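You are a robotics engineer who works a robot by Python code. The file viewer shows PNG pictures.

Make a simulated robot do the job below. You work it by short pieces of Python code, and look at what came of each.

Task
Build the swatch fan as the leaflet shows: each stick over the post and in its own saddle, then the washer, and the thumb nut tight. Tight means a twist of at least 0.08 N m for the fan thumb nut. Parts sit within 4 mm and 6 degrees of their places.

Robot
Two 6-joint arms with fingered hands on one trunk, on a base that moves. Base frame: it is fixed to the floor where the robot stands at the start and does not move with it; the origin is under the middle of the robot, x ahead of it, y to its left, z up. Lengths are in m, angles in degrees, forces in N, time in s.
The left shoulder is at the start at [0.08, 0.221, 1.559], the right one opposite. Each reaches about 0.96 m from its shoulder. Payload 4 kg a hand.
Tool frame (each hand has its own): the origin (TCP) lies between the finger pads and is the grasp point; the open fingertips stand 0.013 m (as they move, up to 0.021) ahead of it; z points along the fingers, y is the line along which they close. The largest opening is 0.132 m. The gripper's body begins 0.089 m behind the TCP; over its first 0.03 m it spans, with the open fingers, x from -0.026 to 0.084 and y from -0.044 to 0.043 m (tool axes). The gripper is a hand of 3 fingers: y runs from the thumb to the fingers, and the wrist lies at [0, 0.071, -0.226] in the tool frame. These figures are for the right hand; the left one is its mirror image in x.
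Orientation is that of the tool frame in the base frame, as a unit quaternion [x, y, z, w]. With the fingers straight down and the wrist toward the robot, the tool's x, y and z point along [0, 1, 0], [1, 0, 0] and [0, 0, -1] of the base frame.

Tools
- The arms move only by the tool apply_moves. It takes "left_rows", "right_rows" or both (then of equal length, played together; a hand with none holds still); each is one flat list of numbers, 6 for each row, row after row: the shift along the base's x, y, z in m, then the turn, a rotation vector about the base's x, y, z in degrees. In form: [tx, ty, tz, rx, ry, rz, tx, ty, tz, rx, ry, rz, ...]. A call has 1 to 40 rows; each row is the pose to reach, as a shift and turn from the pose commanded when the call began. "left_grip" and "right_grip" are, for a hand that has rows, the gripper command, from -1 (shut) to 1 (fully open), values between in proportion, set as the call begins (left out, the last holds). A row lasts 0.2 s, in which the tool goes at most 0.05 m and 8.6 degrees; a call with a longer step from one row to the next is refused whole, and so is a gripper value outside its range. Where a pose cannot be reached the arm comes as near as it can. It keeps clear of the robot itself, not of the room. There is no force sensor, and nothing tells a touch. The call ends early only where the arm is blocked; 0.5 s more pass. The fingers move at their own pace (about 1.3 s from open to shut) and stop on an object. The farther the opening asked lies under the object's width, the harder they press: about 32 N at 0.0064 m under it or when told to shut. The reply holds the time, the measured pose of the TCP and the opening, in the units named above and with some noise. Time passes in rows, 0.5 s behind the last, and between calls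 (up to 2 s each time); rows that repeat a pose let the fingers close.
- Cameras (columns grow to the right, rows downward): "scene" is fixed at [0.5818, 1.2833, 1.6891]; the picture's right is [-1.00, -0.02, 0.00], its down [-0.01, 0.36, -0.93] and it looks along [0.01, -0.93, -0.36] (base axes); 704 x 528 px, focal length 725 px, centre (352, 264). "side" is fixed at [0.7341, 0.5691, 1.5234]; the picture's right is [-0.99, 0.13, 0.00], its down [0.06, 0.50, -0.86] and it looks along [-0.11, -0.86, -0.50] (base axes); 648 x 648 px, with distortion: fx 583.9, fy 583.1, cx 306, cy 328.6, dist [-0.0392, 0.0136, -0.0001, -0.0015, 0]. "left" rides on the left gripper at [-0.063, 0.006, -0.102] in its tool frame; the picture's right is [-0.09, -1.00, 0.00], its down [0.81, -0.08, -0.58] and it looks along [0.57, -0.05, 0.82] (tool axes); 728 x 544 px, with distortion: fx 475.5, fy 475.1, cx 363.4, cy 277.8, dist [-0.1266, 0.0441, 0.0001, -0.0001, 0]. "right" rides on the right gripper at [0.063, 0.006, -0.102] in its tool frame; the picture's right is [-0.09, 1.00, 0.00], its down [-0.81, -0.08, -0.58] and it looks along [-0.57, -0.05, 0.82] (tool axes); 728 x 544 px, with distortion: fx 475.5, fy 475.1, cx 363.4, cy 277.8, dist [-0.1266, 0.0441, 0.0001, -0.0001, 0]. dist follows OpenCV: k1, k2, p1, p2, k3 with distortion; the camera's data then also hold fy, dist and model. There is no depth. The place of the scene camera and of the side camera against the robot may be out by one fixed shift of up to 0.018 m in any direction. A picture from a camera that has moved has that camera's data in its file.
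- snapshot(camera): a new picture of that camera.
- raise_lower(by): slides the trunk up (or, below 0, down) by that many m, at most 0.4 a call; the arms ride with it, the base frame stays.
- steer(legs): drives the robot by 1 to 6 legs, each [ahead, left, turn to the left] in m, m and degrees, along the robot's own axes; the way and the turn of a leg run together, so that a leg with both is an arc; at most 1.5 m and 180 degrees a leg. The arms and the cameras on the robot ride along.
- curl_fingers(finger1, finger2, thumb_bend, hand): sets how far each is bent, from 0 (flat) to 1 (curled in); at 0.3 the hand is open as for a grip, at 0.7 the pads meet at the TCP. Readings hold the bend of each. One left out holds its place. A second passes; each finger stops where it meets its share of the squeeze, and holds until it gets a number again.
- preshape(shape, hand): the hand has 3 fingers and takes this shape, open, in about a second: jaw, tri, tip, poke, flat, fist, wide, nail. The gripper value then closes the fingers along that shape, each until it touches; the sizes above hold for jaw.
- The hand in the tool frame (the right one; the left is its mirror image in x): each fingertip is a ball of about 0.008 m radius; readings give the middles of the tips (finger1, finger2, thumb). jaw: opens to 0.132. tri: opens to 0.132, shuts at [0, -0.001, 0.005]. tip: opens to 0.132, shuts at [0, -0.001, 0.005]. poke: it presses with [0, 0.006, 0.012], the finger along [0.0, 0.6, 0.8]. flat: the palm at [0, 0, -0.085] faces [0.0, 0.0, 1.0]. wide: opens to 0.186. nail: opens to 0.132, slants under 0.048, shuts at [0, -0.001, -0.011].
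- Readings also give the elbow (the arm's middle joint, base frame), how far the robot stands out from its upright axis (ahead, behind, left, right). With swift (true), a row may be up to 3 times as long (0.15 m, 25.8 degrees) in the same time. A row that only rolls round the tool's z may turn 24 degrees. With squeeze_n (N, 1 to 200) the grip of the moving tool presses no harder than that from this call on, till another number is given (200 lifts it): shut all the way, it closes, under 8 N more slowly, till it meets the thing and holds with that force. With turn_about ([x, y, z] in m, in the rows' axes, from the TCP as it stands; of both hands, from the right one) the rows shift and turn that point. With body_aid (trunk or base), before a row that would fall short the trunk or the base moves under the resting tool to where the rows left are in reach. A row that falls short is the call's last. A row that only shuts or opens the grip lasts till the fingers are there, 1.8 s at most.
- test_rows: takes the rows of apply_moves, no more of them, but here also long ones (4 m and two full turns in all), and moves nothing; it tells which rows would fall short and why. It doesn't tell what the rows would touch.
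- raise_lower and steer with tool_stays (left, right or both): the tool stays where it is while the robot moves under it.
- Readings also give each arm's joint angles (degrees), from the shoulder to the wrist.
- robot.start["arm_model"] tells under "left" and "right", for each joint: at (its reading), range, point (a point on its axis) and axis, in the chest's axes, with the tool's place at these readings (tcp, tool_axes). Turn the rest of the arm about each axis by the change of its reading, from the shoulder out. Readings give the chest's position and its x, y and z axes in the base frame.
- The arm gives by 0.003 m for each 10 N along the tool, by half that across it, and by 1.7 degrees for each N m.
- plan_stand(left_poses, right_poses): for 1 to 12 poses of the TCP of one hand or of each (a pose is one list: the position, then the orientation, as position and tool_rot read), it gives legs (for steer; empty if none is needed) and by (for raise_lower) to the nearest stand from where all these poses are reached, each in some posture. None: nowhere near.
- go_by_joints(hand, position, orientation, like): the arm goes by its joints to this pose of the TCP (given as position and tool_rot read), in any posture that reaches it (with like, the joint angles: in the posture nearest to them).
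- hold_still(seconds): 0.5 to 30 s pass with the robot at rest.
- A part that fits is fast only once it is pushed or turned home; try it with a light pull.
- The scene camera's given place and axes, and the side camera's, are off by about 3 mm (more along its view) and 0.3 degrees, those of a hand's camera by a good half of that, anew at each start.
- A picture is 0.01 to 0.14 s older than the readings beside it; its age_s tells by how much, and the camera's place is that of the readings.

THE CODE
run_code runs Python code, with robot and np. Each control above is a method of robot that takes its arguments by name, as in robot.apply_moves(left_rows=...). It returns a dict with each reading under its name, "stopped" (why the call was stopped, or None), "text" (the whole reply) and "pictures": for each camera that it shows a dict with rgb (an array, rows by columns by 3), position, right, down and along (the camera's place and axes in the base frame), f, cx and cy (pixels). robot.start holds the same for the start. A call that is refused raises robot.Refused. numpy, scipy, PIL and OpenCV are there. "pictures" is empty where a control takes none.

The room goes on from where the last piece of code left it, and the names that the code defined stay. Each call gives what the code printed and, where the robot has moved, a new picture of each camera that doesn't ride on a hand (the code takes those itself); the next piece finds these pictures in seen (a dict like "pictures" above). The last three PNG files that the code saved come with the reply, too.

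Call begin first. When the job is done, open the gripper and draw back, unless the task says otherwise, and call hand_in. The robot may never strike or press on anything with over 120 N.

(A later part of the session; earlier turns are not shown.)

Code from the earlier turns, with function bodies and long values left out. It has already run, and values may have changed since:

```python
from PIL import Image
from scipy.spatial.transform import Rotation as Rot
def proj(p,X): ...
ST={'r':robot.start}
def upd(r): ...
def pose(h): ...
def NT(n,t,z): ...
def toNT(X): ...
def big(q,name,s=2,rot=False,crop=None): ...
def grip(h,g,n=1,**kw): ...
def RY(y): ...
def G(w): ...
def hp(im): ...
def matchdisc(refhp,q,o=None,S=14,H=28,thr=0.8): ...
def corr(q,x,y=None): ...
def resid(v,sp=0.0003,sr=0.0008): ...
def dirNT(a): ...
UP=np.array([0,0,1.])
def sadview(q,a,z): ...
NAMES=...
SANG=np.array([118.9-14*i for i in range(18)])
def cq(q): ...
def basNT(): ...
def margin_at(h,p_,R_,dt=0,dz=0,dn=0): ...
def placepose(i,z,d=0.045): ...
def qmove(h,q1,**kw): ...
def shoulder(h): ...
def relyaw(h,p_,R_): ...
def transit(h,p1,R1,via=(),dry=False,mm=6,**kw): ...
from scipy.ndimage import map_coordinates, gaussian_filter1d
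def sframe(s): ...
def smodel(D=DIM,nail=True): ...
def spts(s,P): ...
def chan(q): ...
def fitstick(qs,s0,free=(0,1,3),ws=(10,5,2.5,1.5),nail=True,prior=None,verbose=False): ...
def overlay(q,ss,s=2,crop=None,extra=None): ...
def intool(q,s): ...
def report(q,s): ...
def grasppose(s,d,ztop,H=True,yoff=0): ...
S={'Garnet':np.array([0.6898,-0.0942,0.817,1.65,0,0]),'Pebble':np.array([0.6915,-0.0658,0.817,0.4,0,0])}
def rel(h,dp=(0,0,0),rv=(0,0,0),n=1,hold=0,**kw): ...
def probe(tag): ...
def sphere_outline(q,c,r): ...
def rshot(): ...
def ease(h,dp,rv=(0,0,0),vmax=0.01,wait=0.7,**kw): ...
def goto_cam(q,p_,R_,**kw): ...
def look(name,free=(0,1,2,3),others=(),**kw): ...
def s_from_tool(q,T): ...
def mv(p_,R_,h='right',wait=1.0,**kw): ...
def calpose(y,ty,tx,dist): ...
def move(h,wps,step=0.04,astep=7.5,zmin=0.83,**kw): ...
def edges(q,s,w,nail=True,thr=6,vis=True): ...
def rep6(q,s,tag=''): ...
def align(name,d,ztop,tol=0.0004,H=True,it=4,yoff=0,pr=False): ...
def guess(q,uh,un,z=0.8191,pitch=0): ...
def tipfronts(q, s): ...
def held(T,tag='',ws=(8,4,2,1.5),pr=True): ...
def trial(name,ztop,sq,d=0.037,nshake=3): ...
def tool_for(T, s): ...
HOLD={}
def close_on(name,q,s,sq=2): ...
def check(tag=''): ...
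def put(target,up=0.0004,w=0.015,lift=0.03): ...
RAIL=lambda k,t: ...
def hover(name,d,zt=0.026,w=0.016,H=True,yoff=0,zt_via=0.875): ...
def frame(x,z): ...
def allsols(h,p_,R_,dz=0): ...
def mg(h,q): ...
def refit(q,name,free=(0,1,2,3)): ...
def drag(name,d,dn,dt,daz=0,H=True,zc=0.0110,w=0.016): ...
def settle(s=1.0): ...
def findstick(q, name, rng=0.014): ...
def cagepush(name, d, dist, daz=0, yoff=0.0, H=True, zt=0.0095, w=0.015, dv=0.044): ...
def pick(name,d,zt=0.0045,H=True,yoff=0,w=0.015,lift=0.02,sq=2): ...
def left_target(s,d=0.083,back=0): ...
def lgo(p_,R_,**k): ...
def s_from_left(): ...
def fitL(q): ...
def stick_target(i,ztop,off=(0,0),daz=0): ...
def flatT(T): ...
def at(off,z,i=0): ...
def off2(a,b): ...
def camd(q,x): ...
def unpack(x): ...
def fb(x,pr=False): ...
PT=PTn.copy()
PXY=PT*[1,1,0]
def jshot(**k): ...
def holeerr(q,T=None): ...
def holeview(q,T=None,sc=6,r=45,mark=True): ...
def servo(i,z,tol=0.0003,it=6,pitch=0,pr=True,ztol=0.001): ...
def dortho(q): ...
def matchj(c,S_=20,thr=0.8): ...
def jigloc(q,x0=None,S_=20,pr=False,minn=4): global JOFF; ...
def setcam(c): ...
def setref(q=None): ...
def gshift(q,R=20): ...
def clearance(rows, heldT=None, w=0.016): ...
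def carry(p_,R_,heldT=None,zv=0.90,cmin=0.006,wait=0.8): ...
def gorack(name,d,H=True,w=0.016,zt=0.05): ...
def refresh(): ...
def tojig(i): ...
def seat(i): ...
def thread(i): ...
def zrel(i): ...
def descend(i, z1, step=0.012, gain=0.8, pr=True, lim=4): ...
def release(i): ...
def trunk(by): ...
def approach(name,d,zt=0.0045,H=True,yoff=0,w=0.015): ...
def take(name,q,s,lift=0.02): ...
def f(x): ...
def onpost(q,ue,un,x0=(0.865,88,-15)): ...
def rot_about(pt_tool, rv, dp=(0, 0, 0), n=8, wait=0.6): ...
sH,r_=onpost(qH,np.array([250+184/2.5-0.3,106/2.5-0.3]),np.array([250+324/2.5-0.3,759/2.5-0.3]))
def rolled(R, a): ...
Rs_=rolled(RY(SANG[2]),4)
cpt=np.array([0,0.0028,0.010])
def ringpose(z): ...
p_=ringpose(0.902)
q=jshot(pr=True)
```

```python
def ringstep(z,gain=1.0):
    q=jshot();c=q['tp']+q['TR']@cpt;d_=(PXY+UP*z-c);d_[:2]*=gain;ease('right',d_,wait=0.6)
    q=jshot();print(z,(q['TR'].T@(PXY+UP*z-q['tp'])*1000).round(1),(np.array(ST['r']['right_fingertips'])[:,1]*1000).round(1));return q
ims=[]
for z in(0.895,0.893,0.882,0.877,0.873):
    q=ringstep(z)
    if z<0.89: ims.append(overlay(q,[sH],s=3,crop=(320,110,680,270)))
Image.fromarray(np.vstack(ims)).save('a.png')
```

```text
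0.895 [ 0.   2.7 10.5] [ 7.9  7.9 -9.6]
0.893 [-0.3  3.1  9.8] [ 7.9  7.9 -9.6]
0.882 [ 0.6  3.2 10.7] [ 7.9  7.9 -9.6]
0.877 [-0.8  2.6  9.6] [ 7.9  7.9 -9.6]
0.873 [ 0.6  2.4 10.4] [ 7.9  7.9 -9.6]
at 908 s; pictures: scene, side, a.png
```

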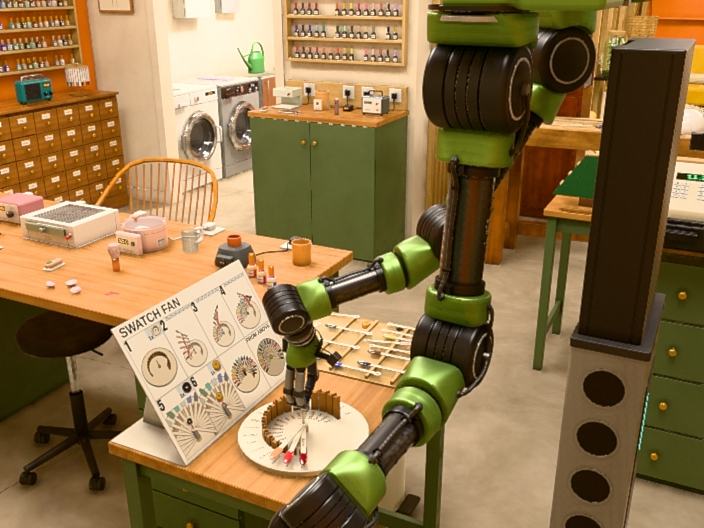

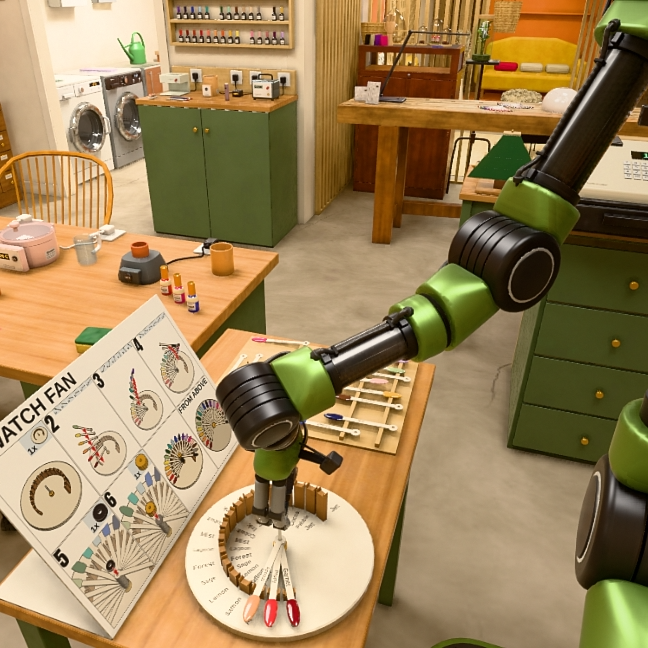

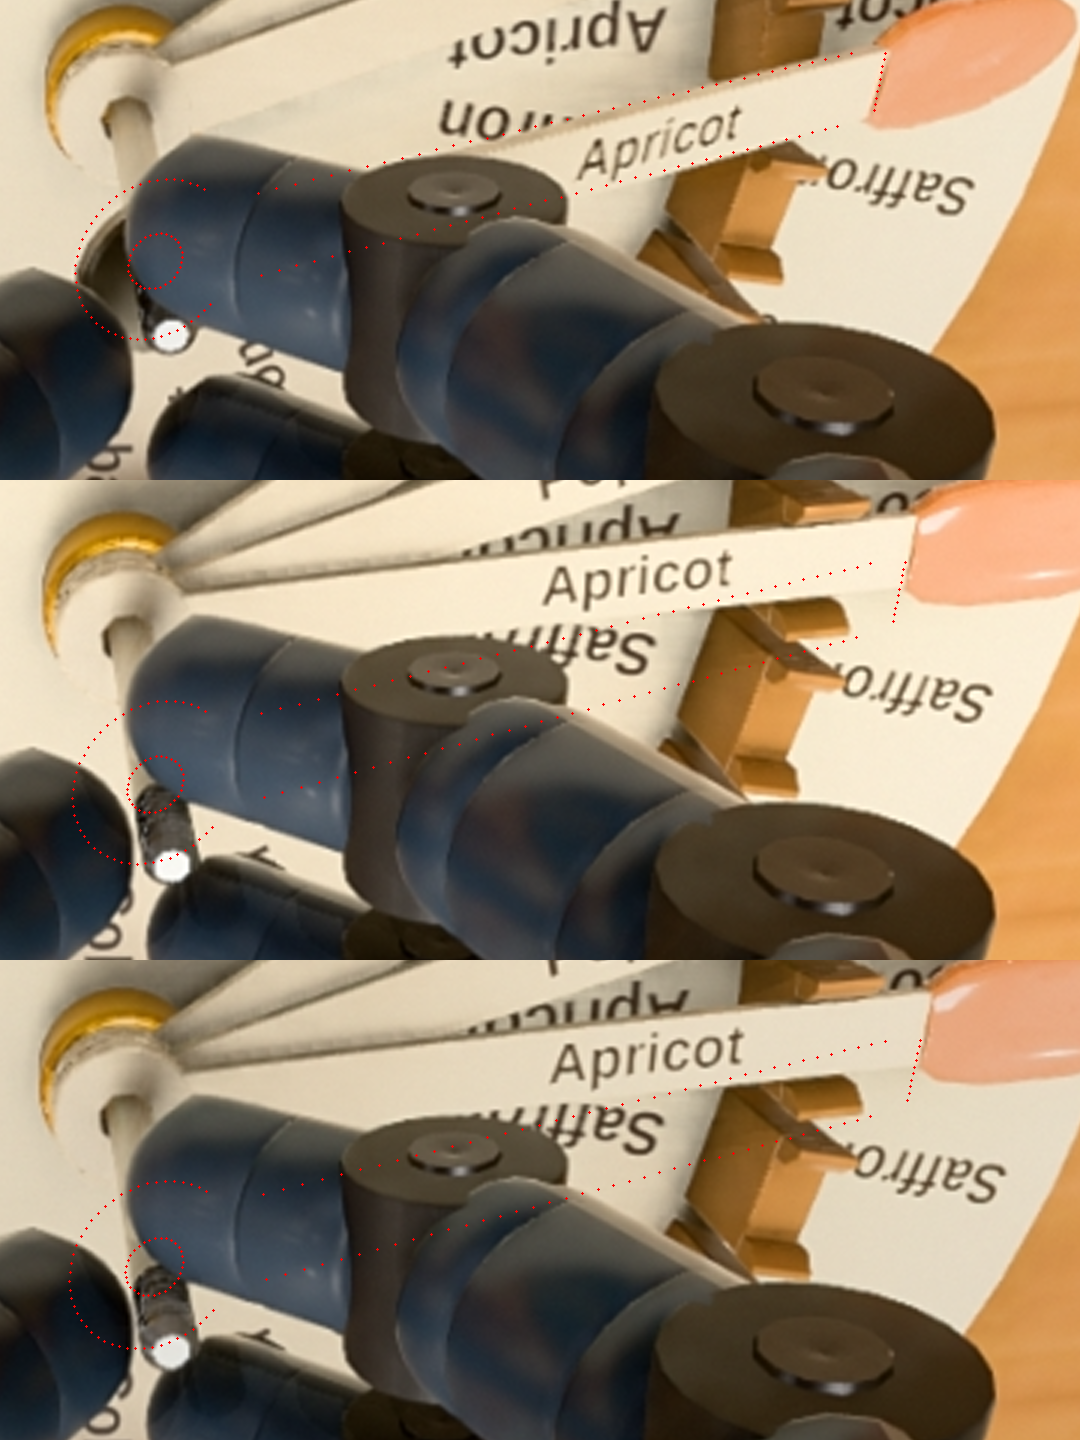

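```python
q=ringstep(0.896);ease('right',(0,0,0.012),wait=0.5);q=jshot()
Image.fromarray(overlay(q,[stick_target(j,seat(j)+0.0024) for j in(0,1,2)],s=3,crop=(320,0,690,230))).save('a.png')
```

```text
0.896 [0.  3.2 9.4] [ 7.9  7.9 -9.6]
at 912 s; pictures: scene, side, a.png
```

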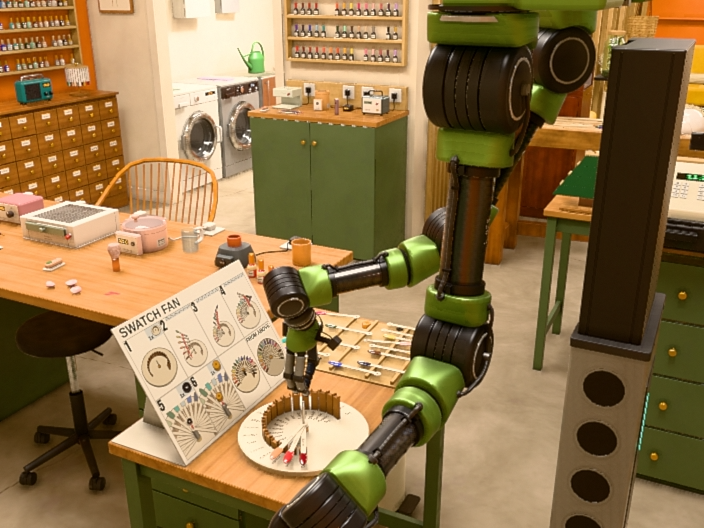

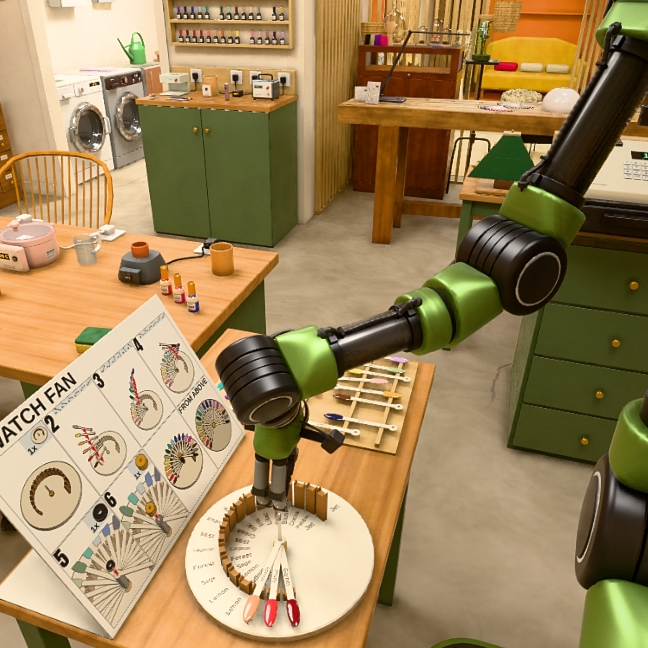

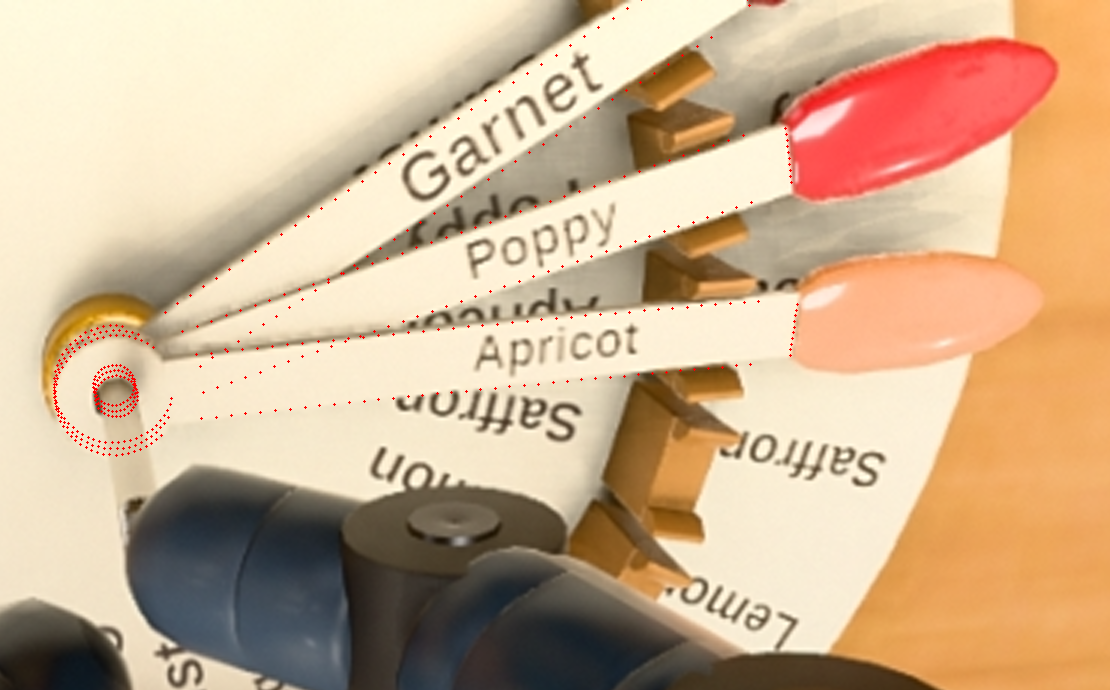

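```python
ease('right',(0,0,0.01),wait=0)
trunk(-0.03)
grip('right',G(0.015),n=2)
carry(NT(0.625,-0.085,0.905),RY(90),zv=0.92)
q=rshot();qR=q
for nm in('Saffron','Cocoa','Blush','Pebble','Forest','Lemon','Ink','Sage'):
    try:
        s,i=fitstick(q,S[nm],free=(0,1,3),ws=(10,5,2.5,1.5));print(nm,s[:5],i)
    except Exception as ex__: print(nm,ex__)
Image.fromarray(overlay(q,[S[n_] for n_ in NAMES[3:]],s=1.5)).save('a.png')
```

```text
chest [0.1768 0.2225 1.5216] [0.627  0.3057 0.9269] [ -44.4   21.8    0.    69.3  -28.3 -114.8  -53. ]
carry z 0.920 turn 0 tilt 12 clear (0.0183, 2)
Saffron [  0.6587  -0.0924   0.8192 184.5219  -0.0002] {'n': [34, 32, 71, 0], 'med': [0.1, 0.2, -0.14, None], 'mad': 0.17}
Cocoa [ 0.5292 -0.0675  0.8191  1.6871  0.    ] {'n': [0, 0, 36, 10], 'med': [None, None, -0.13, -0.0], 'mad': 0.12}
Blush [  0.7144  -0.1269   0.8102 181.3844   6.9762] {'n': [0, 0, 34, 0], 'med': [None, None, -0.0, None], 'mad': 0.07}
Pebble [ 0.6863 -0.0665  0.8208  1.8875 -0.0863] {'n': [0, 0, 68, 10], 'med': [None, None, -0.02, 0.03], 'mad': 0.08}
Forest [ 0.6925 -0.1492  0.8196  1.9921  0.    ] {'n': [0, 0, 61, 10], 'med': [None, None, -0.31, -0.01], 'mad': 0.31}
Lemon [ 0.5311 -0.1618  0.8191  2.0106  0.    ] {'n': [0, 0, 49, 10], 'med': [None, None, -0.18, -0.05], 'mad': 0.16}
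Ink [ 0.5274 -0.0046  0.8191  1.6081  0.    ] {'n': [0, 0, 29, 10], 'med': [None, None, -0.13, 0.01], 'mad': 0.13}
Sage [  0.6675  -0.1853   0.8191 180.6497  -0.0077] {'n': [31, 32, 78, 0], 'med': [0.08, -0.07, -0.1, None], 'mad': 0.11}
at 920 s; pictures: scene, side, a.png
```

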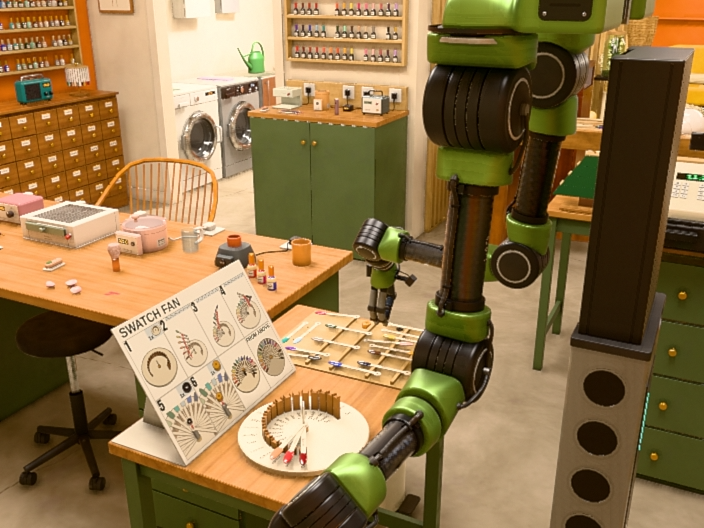

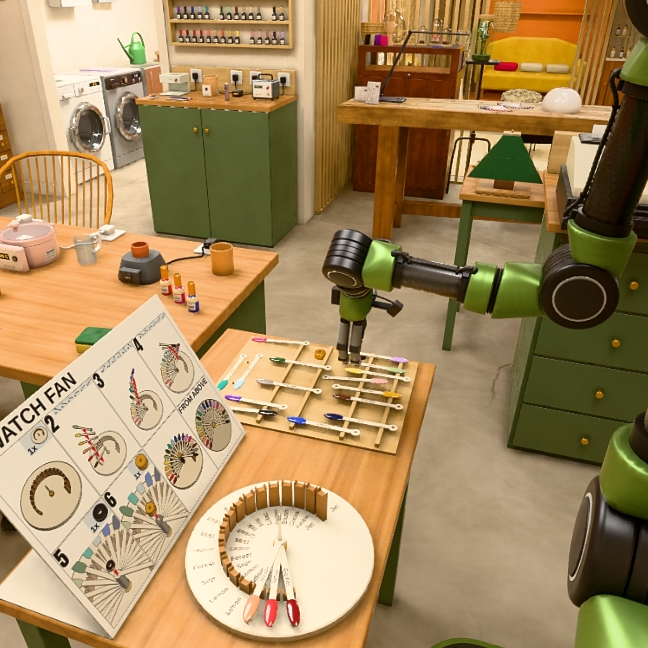

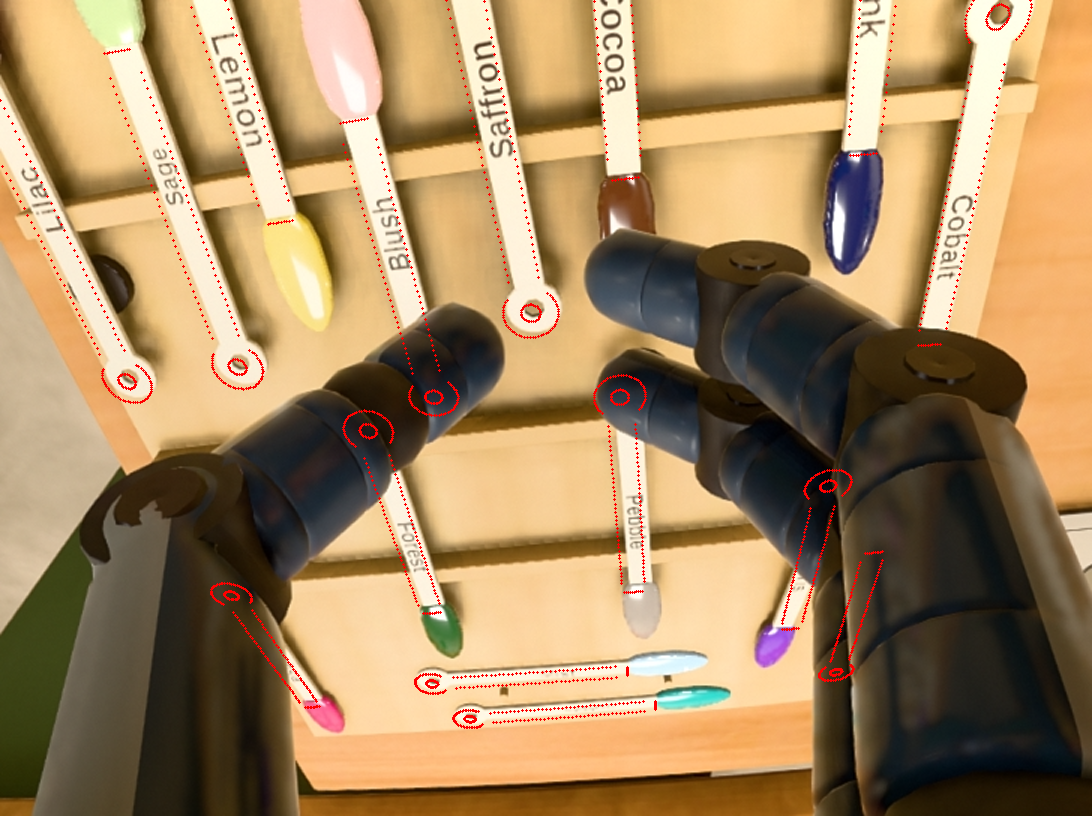

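```python
ROLLC=3.5
def grasppose(s,d,ztop,H=True,yoff=0):
    o,ex,ey,ez=sframe(s);x=-ex if H else ex;z=-ez;y=np.cross(z,x)
    R=rolled(Rot.from_matrix(np.array([x,y,z]).T),ROLLC)
    return o+ex*d-z*ztop-y*yoff,R
def flatT(T): return T
for nm in NAMES[3:]:
    if nm not in('Pebble','Fuchsia'): S[nm][0]-=0.0015;S[nm][1]+=0.001
S['Pebble']=np.array([0.6885,-0.0665,0.8191,1.89,0,0])
def refit(q,name,free=(0,1,2,3)):
    s,i=fitstick(q,S[name],free=(0,1,3),ws=(12,6));s,i=fitstick(q,s,free=free,ws=(4,2,1.5))
    if not(i['mad']<0.45 and i['n'][1]>10 and i['n'][2]>20 and abs(s[2]-S[name][2])<0.004):
        big(q,'err.png');raise RuntimeError('refit bad %s %s'%(s,i))
    S[name]=s;return s,i
q,s=approach('Saffron',0.070,0.0042,H=False,yoff=-0.0012,w=0.013)
Image.fromarray(overlay(q,[s,S['Blush']],s=1.5)).save('a.png')
```

```text
hole in tool mm [-70.8  -3.   17.3] mid y,z [-2.68 17.71] yaw 179.71 pitch -0.33
Traceback (most recent call last):
  File "code139", line 15, in <module>
    q,s=approach('Saffron',0.070,0.0042,H=False,yoff=-0.0012,w=0.013)
        ~~~~~~~~^^^^^^^^^^^^^^^^^^^^^^^^^^^^^^^^^^^^^^^^^^^^^^^^^^^^^
  File "code114", line 5, in approach
    q,s=align(name,d,zt,tol=0.0007,H=H,yoff=yoff,it=1);print('aligned',s[:5],end=' ');report(q,s)
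        ~~~~~^^^^^^^^^^^^^^^^^^^^^^^^^^^^^^^^^^^^^^^^^
  File "code58", line 12, in align
    assert i['mad']<0.5 and i['n'][3]>3,(s,i)
           ^^^^^^^^^^^^^^^^^^^^^^^^^^^^
AssertionError: (array([  0.6611,  -0.0929,   0.8164, 184.5525,  -0.0002,   0.    ]), {'n': [33, 32, 78, 0], 'med': [0.15, 0.13, -0.04, None], 'mad': 0.14})
at 927 s; pictures: scene, side
```

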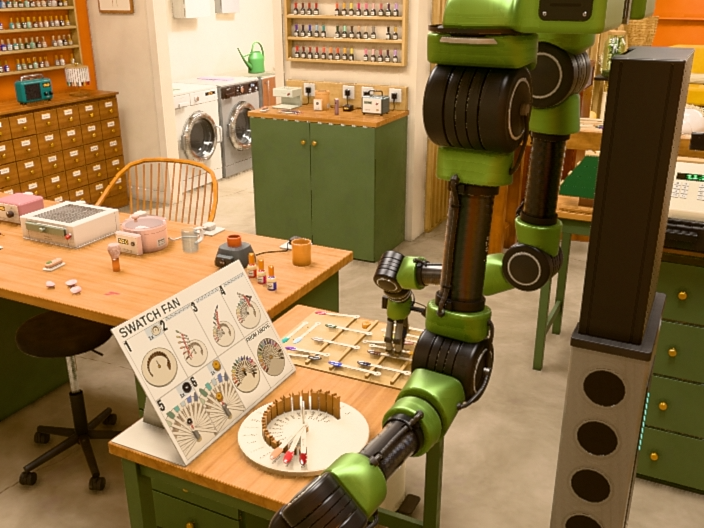

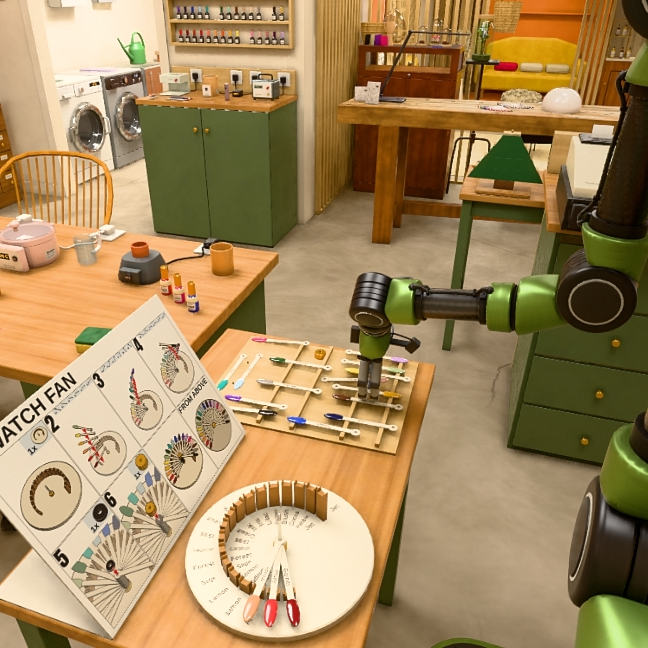

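```python
q=rshot();print(toNT(q['tp']),np.array(ST['r']['right_fingertips']).ravel()*1000)
s=S['Saffron'].copy();s[2]=0.8191;s,i=fitstick(q,s,free=(0,1,3));print(s,i);report(q,s)
s2,i=fitstick(q,s,free=(0,1,2,3),ws=(3,1.5));print(s2,i);report(q,s2)
Image.fromarray(overlay(q,[s,S['Blush']],s=1.5)).save('a.png')
```

```text
[ 0.5913 -0.0974  0.8217] [ 12.1  14.6   5.9 -11.5  16.2   6.1   0.  -17.3   4.4]
[  0.6578  -0.0931   0.8191 184.5563  -0.0002   0.    ] {'n': [33, 32, 78, 0], 'med': [0.45, -0.03, 0.37, None], 'mad': 0.38}
hole in tool mm [-66.7  -0.9   2.5] mid y,z [-1.13  2.54] yaw -179.83 pitch -0.01
[  0.6611  -0.0929   0.8165 184.5507  -0.0002   0.    ] {'n': [33, 32, 78, 0], 'med': [0.15, 0.13, -0.04, None], 'mad': 0.15}
hole in tool mm [-70.   -1.1   5.2] mid y,z [-1.3   5.17] yaw -179.83 pitch -0.01
at 927 s; pictures: a.png
```

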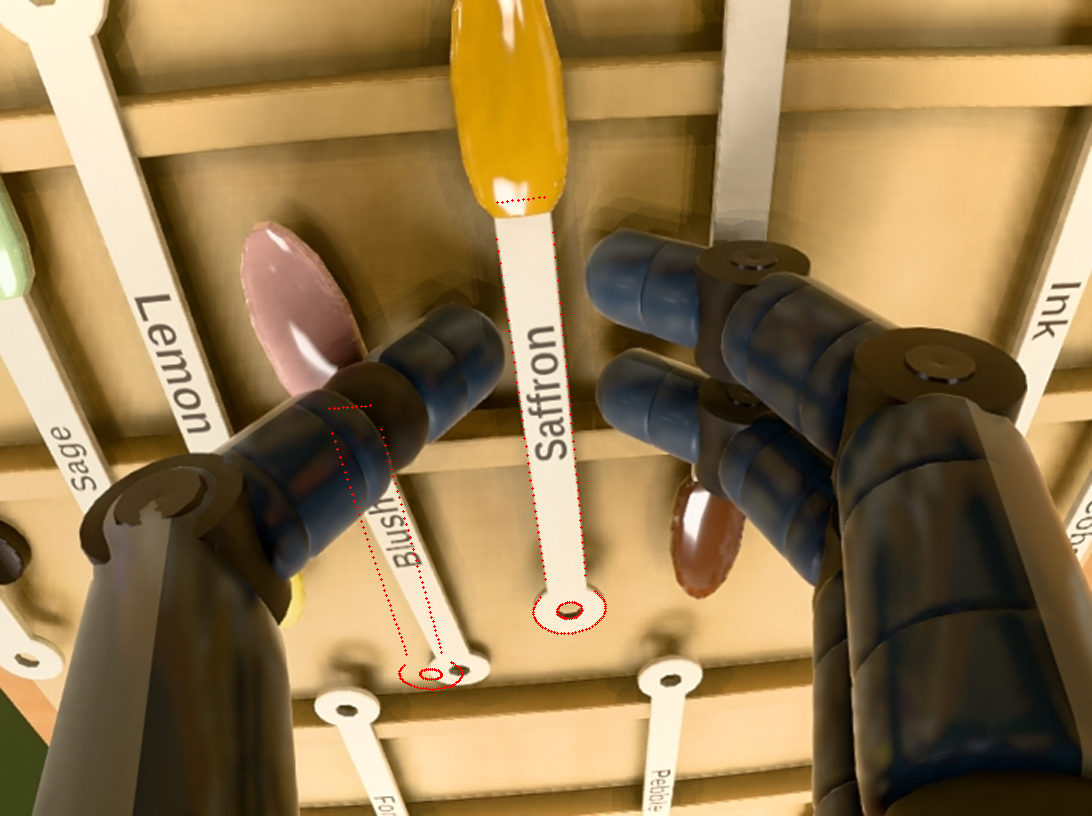

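```python
S['Saffron']=s2
q,s=take('Saffron',q,s2)
print(s);q=rshot()
sb,i=findstick(q,'Blush',0.0105) if False else (None,None)
Image.fromarray(overlay(q,[s,S['Blush']],s=1.5)).save('a.png')
```

```text
closed mad0.13 t 929.3 w 0.0061 hole [-70.2   2.3   5.8] mid [0.1 4. ] yaw -178.3 pitch 1.4 roll -4.5 [ 10.4  11.1 -11.8]
hole in tool mm [-69.4   2.2   5.2] mid y,z [0.08 5.06] yaw -178.21 pitch 0.09
lifted mad0.11 t 932.8 w 0.0061 hole [-70.7   1.7   5.9] mid [0.  5.1] yaw -178.6 pitch 0.7 roll -4.3 [ 10.4  11.5 -11.8]
[   0.6612   -0.0881    0.8371 -174.2023    0.6378    0.8293]
at 933 s; pictures: scene, side, a.png
```

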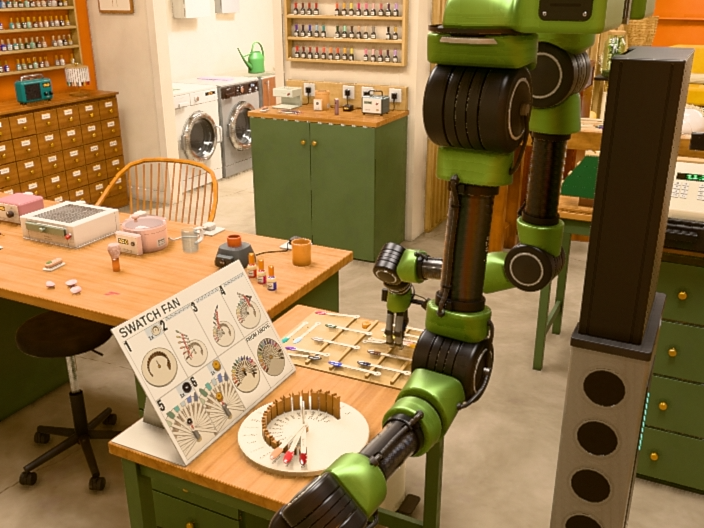

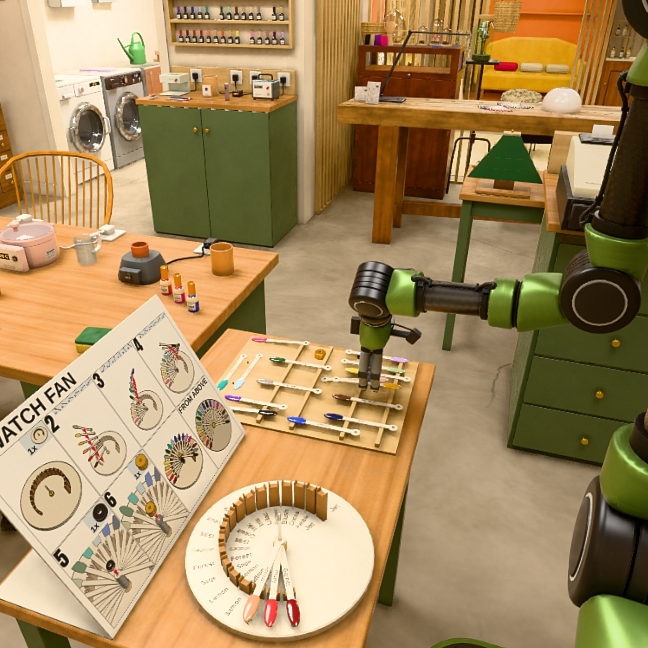

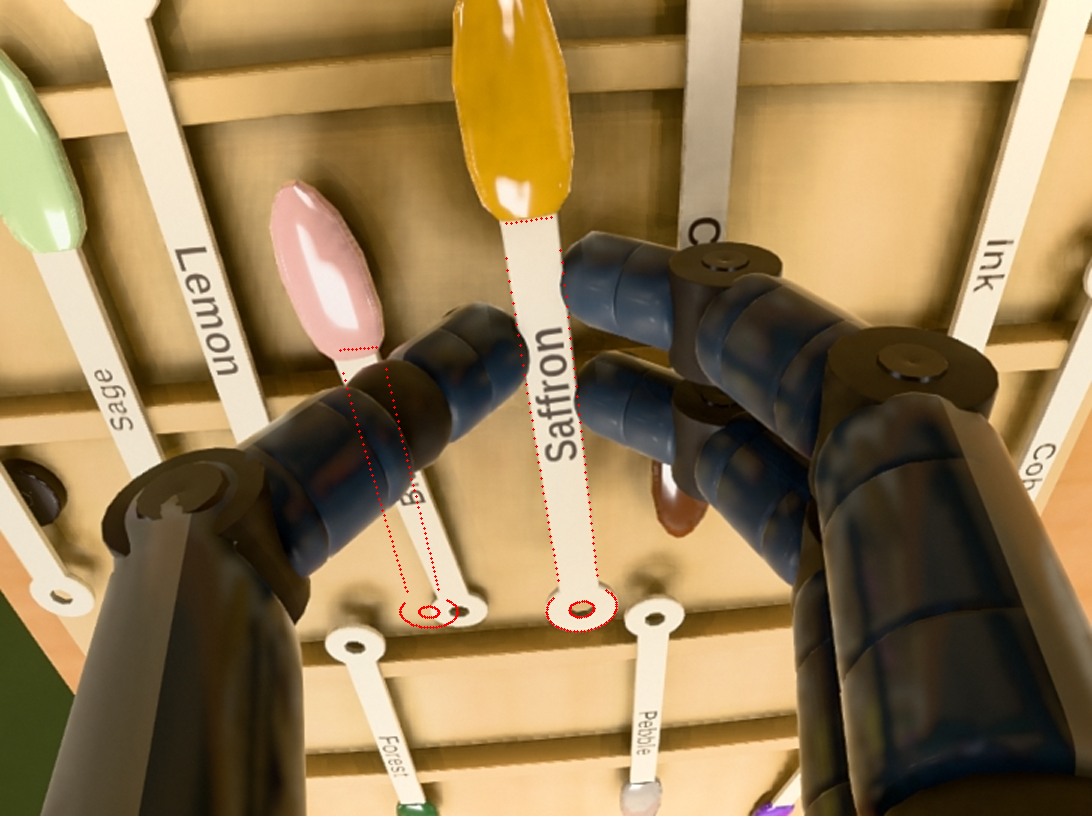

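```python
sb=S['Blush'].copy();sb[1]+=0.009;sb[3]+=5.5;sb,i=fitstick(q,sb,free=(0,1,3),ws=(10,5,2.5,1.5));print(sb,i);S['Blush']=sb
print(RAIL(2,-0.031),RAIL(3,-0.031),HOLD['z'],toNT(pose('right')[0]))
q,s=refresh();report(q,s)
ease('right',(0,0,0.008),wait=0)
tgt=np.array([0.7255,-0.0305,HOLD['z'],181.0,0,0])
p_,R_=tool_for(HOLD['T'],tgt);goto_cam(rshot(),p_+UP*0.026,R_,vmax=0.015)
q=rshot()
Image.fromarray(overlay(q,[tgt],s=1.5)).save('a.png')
```

```text
[  0.6913  -0.1199   0.8102 187.5855   6.9762   0.    ] {'n': [32, 32, 45, 0], 'med': [0.11, -0.13, 0.05, None], 'mad': 0.12}
0.613477 0.707677 0.8164580208288537 [ 0.5904 -0.0969  0.8428]
hole in tool mm [-70.4   1.7   5.7] mid y,z [-0.01  5.65] yaw -178.59 pitch 0.06
at 938 s; pictures: scene, side, a.png
```

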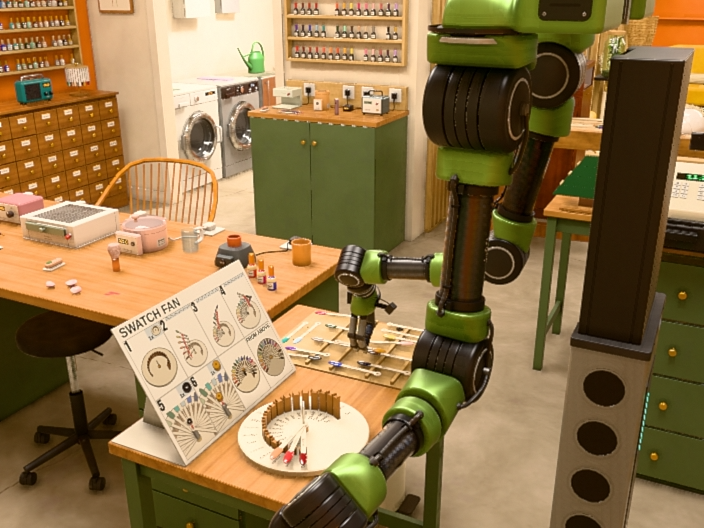

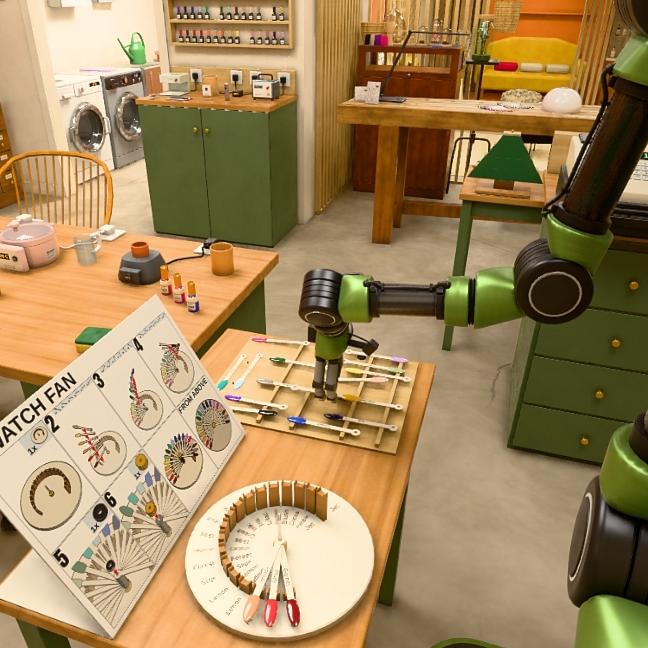

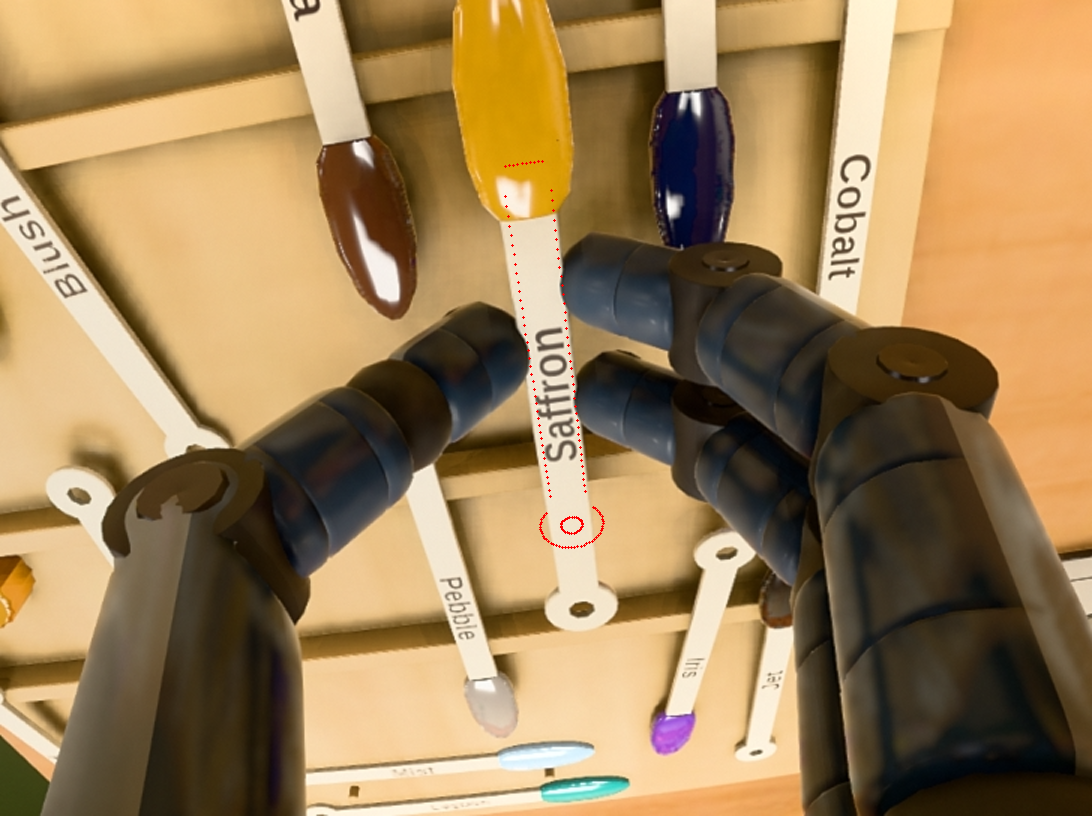

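```python
q=put(tgt,up=0.0008,w=0.013,lift=0.04)
S['Saffron'][2]=0.8185;S['Saffron'][0]-=0.002
gorack('Saffron',0.046)
q=rshot();s,i=findstick(q,'Saffron',0.004);print(s,i)
Image.fromarray(overlay(q,[s],s=1.5)).save('a.png')
```

```text
over   mad0.12 t 939.9 w 0.0061 hole [-70.3   1.7   5.7] mid [0.1 4.2] yaw -178.7 pitch 1.2 roll -4.6 [ 10.4  11.5 -11.8]
put Saffron [  0.7255  -0.0312   0.8168 180.554    0.       0.    ] {'n': [33, 32, 78, 0], 'med': [0.14, 0.15, -0.07, None], 'mad': 0.17}
carry z 0.900 turn -178 tilt 26 clear (0.0472, 19)
[  0.7235  -0.0313   0.8181 180.6136   0.       0.    ] {'n': [26, 32, 78, 10], 'med': [-0.53, 0.17, -0.05, 0.17], 'mad': 0.15}
at 953 s; pictures: scene, side, a.png
```

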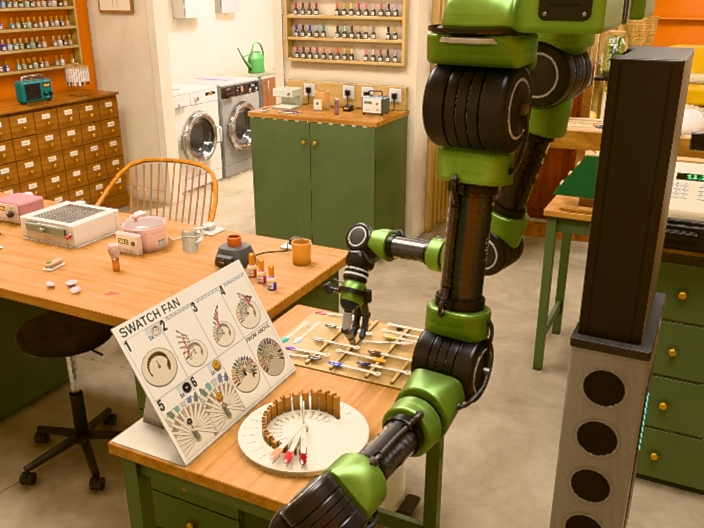

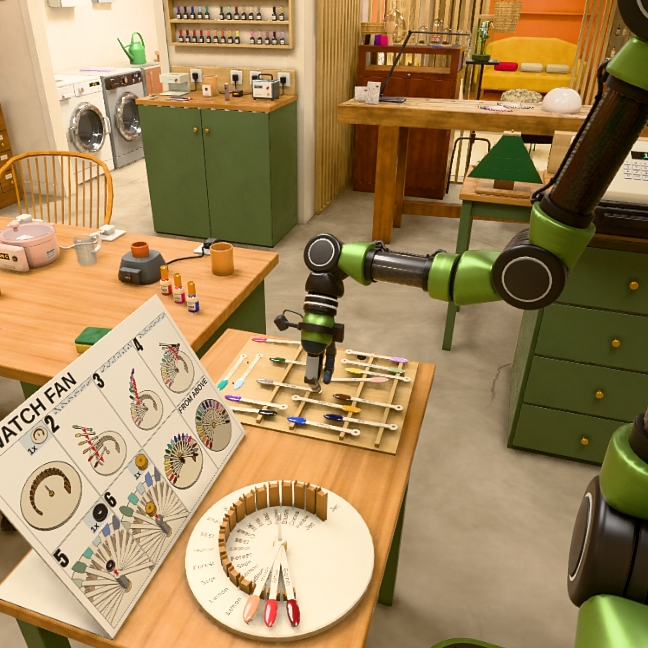

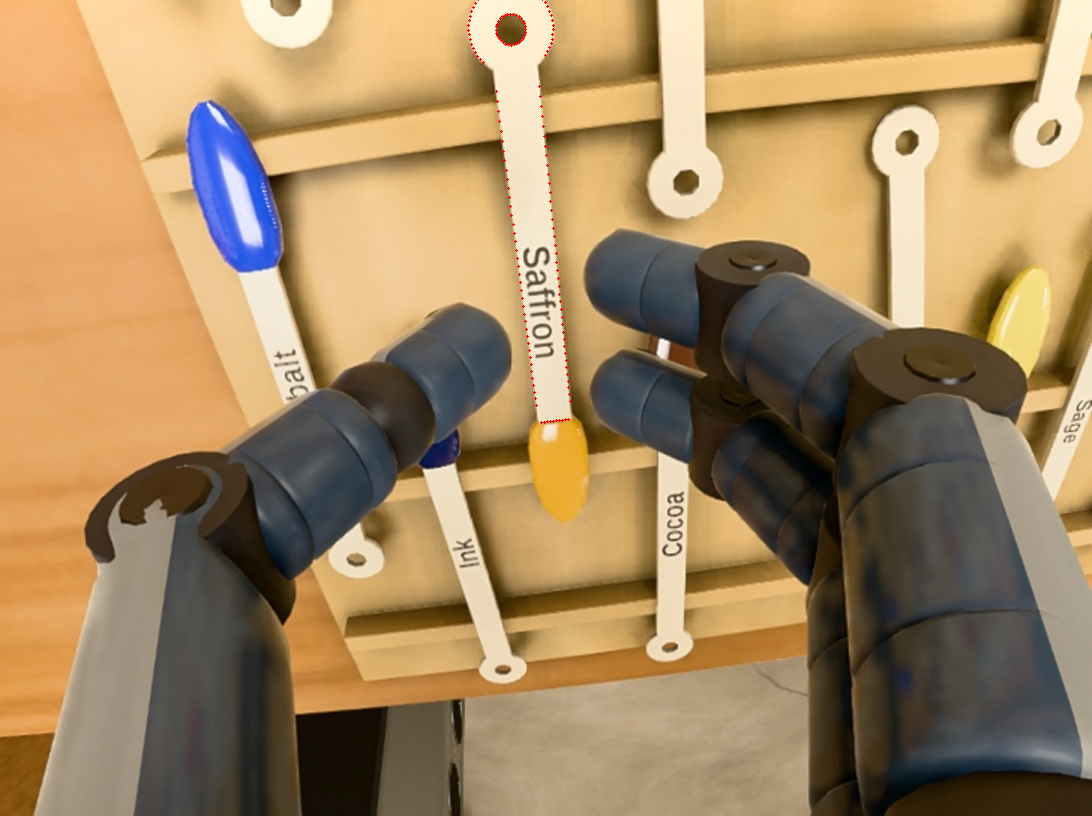

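```python
_setref0=setref;_gshift0=gshift
def nailprof(q,uv0,dirv,L=40):
    ts=np.arange(-L,L+0.01,0.25);nn=np.array([dirv[1],-dirv[0]]);P_=0
    for o in(-5,-2.5,0,2.5,5):
        pts=uv0+nn*o+dirv*ts[:,None]
        P_=P_+np.stack([map_coordinates(q['rgb'][...,c].astype(np.float32),[pts[:,1],pts[:,0]],order=1,mode='nearest') for c in range(3)],1)/5
    return np.log(P_+10)
def setref(q=None):
    q=q or rshot();_setref0(q);s=s_from_tool(q,HOLD['T'])
    u=proj(q,spts(s,np.array([[0.0926,0],[0.0936,0]])));dv=(u[1]-u[0])/np.linalg.norm(u[1]-u[0])
    HOLD['np']=(u[0],dv,nailprof(q,u[0],dv,6))
def gshift(q):
    g=_gshift0(q);u0,dv,ref=HOLD['np'];P_=nailprof(q,u0,dv,40)
    r0=ref-ref.mean(0);n=len(ref);c=[]
    for k in range(len(P_)-n+1):
        w_=P_[k:k+n];w_=w_-w_.mean(0);c.append((w_*r0).sum()/np.sqrt((w_**2).sum()*(r0**2).sum()+1e-9)*min(1,np.sqrt((w_**2).sum()/(r0**2).sum())*2))
    k=int(np.argmax(c));return np.array([g[0],(k-(len(c)-1)/2)*0.25,c[k]])
q,s=approach('Saffron',0.046,0.0042,w=0.013)
q,s=take('Saffron',q,s)
q,s4=refresh();report(q,s4);print(gshift(rshot()))
Image.fromarray(overlay(q,[s4],s=1.5)).save('a.png')
```

```text
hole in tool mm [45.7 -0.6 17.7] mid y,z [-0.79 17.6 ] yaw -0.28 pitch 0.19
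aligned [  0.7223  -0.0319   0.8188 180.5239   0.    ] hole in tool mm [46.7 -0.4  4.4] mid y,z [-0.34  4.21] yaw 0.12 pitch 0.26
closed mad0.18 t 962.1 w 0.0034 hole [46.8  1.   3.2] mid [0.1 3.6] yaw -1.0 pitch -0.5 roll -2.4 [ 10.7  10.9 -12.1]
hole in tool mm [46.6  0.9  4.6] mid y,z [0.1  4.33] yaw -0.97 pitch 0.33
lifted mad0.22 t 965.9 w 0.0034 hole [46.8  1.   2.5] mid [0.1 3.6] yaw -1.1 pitch -1.3 roll -1.2 [ 10.7  10.9 -12.1]
hole in tool mm [46.5  0.8  5.4] mid y,z [0.06 5.15] yaw -0.94 pitch 0.33
[-0.0031  0.      1.    ]
at 966 s; pictures: scene, side, a.png
```

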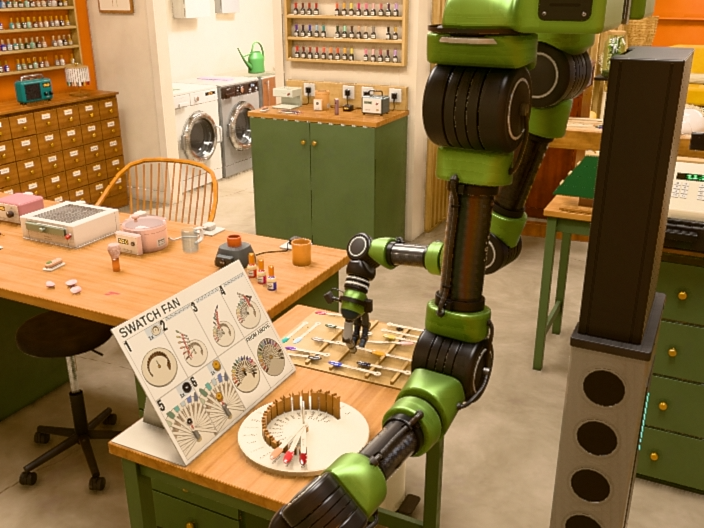

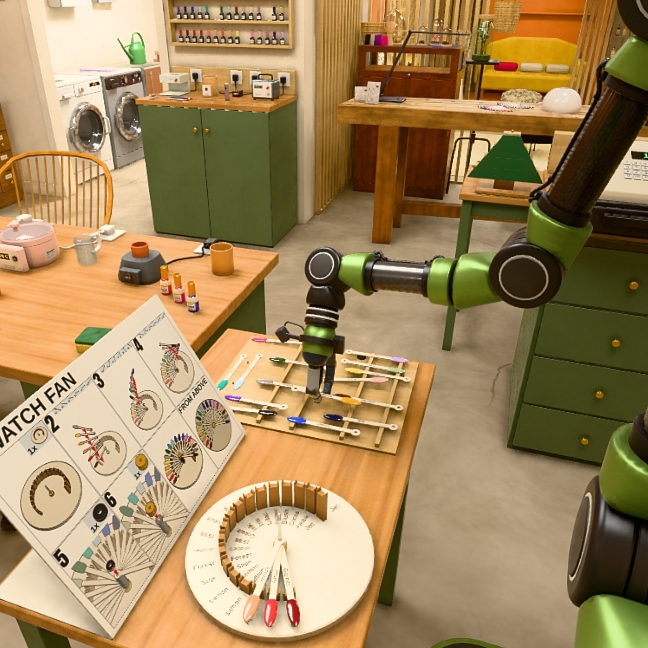

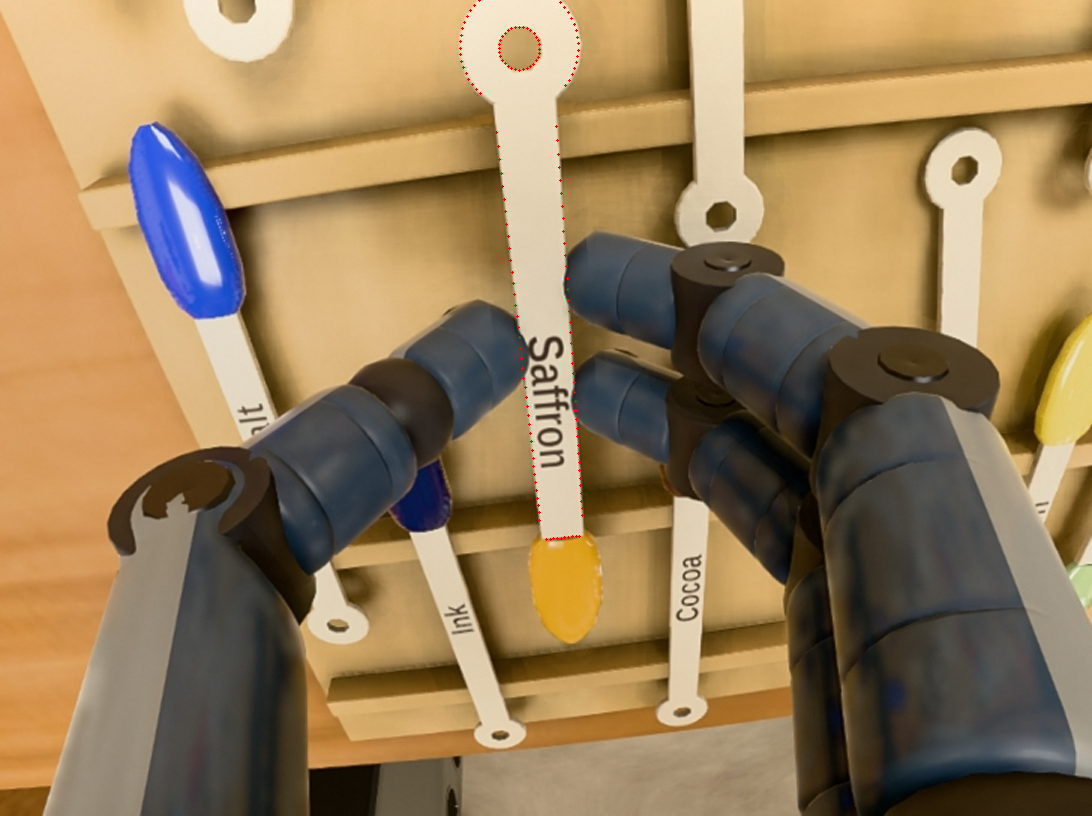

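```python
def take(name,q,s,lift=0.02):
    HOLD['z']=s[2];q,s=close_on(name,q,s,2);HOLD['T0']=HOLD['T'];HOLD['T60']=HOLD['T6']
    ease('right',(0,0,0.004),wait=0.3)
    ease('right',(0,0,lift-0.004));return refresh()
def refresh():
    q,s6=check('now   ');T0,A_,B_=HOLD['T0'],HOLD['T60'],HOLD['T6']
    ex_=T0[1]+B_[1]-A_[1];HOLD['T']=(T0[0]+B_[0]-A_[0],ex_/np.linalg.norm(ex_),T0[2]);setref(q)
    s=s_from_tool(q,HOLD['T']);report(q,s);return q,s
T=HOLD['T'];ex_=T[1]+np.array([0,0,0.014]);HOLD['T']=(np.array([0.0466,0.0009,0.0039]),ex_/np.linalg.norm(ex_),T[2]);setref()
def zrel(i):
    T=HOLD['T'];return seat(i)+0.0168-T[0][2]
def thread(i):
    q,ims=descend(i,0.881,step=0.011,gain=0.0,lim=4)
    if zrel(i)<0.880: q,ims2=descend(i,zrel(i),step=0.010,gain=0.7,lim=5);ims=ims+ims2[1:]
    return q,ims
q=tojig(3)
q,ims=thread(3)
Image.fromarray(np.hstack(ims[:4])).save('a.png');big(q,'b.png',1.5)
```

```text
carry z 0.930 turn 257 tilt 32 clear (0.0166, 40)
grip shift [-0.07 -1.    0.99]
   err mm [-1.58  0.53] z 0.9028 daz 0.0 pitch 0.2 n 20
   err mm [0.52 0.02] z 0.8917 daz 0.0 pitch 0.2 n 19
   err mm [ 0.56 -0.  ] z 0.8917 daz 0.0 pitch 0.2 n 19
   err mm [-0.44 -0.19] z 0.8919 daz 0.0 pitch 0.2 n 19
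   err mm [ 0.08 -0.26] z 0.8911 daz 0.0 pitch 0.2 n 19
   z 0.8809 (-0.1) err [0.63 0.22] daz 0.0 shift [-0.1 -1.   1. ] n 18
   z 0.8730 (0.7) err [ 0.17 -0.17] daz 0.0 shift [-0.  -1.2  1. ] n 17
   z 0.8639 (-0.2) err [-0.    0.27] daz -0.0 shift [-0.1 -1.8  1. ] n 16
   z 0.8552 (0.0) err [-0.28 -0.41] daz 0.0 shift [ 0.2 -2.5  1. ] n 15
   z 0.8472 (0.8) err [ 0.17 -0.21] daz 0.0 shift [ 0.1 -2.2  1. ] n 13
at 990 s; pictures: scene, side, a.png, b.png
```

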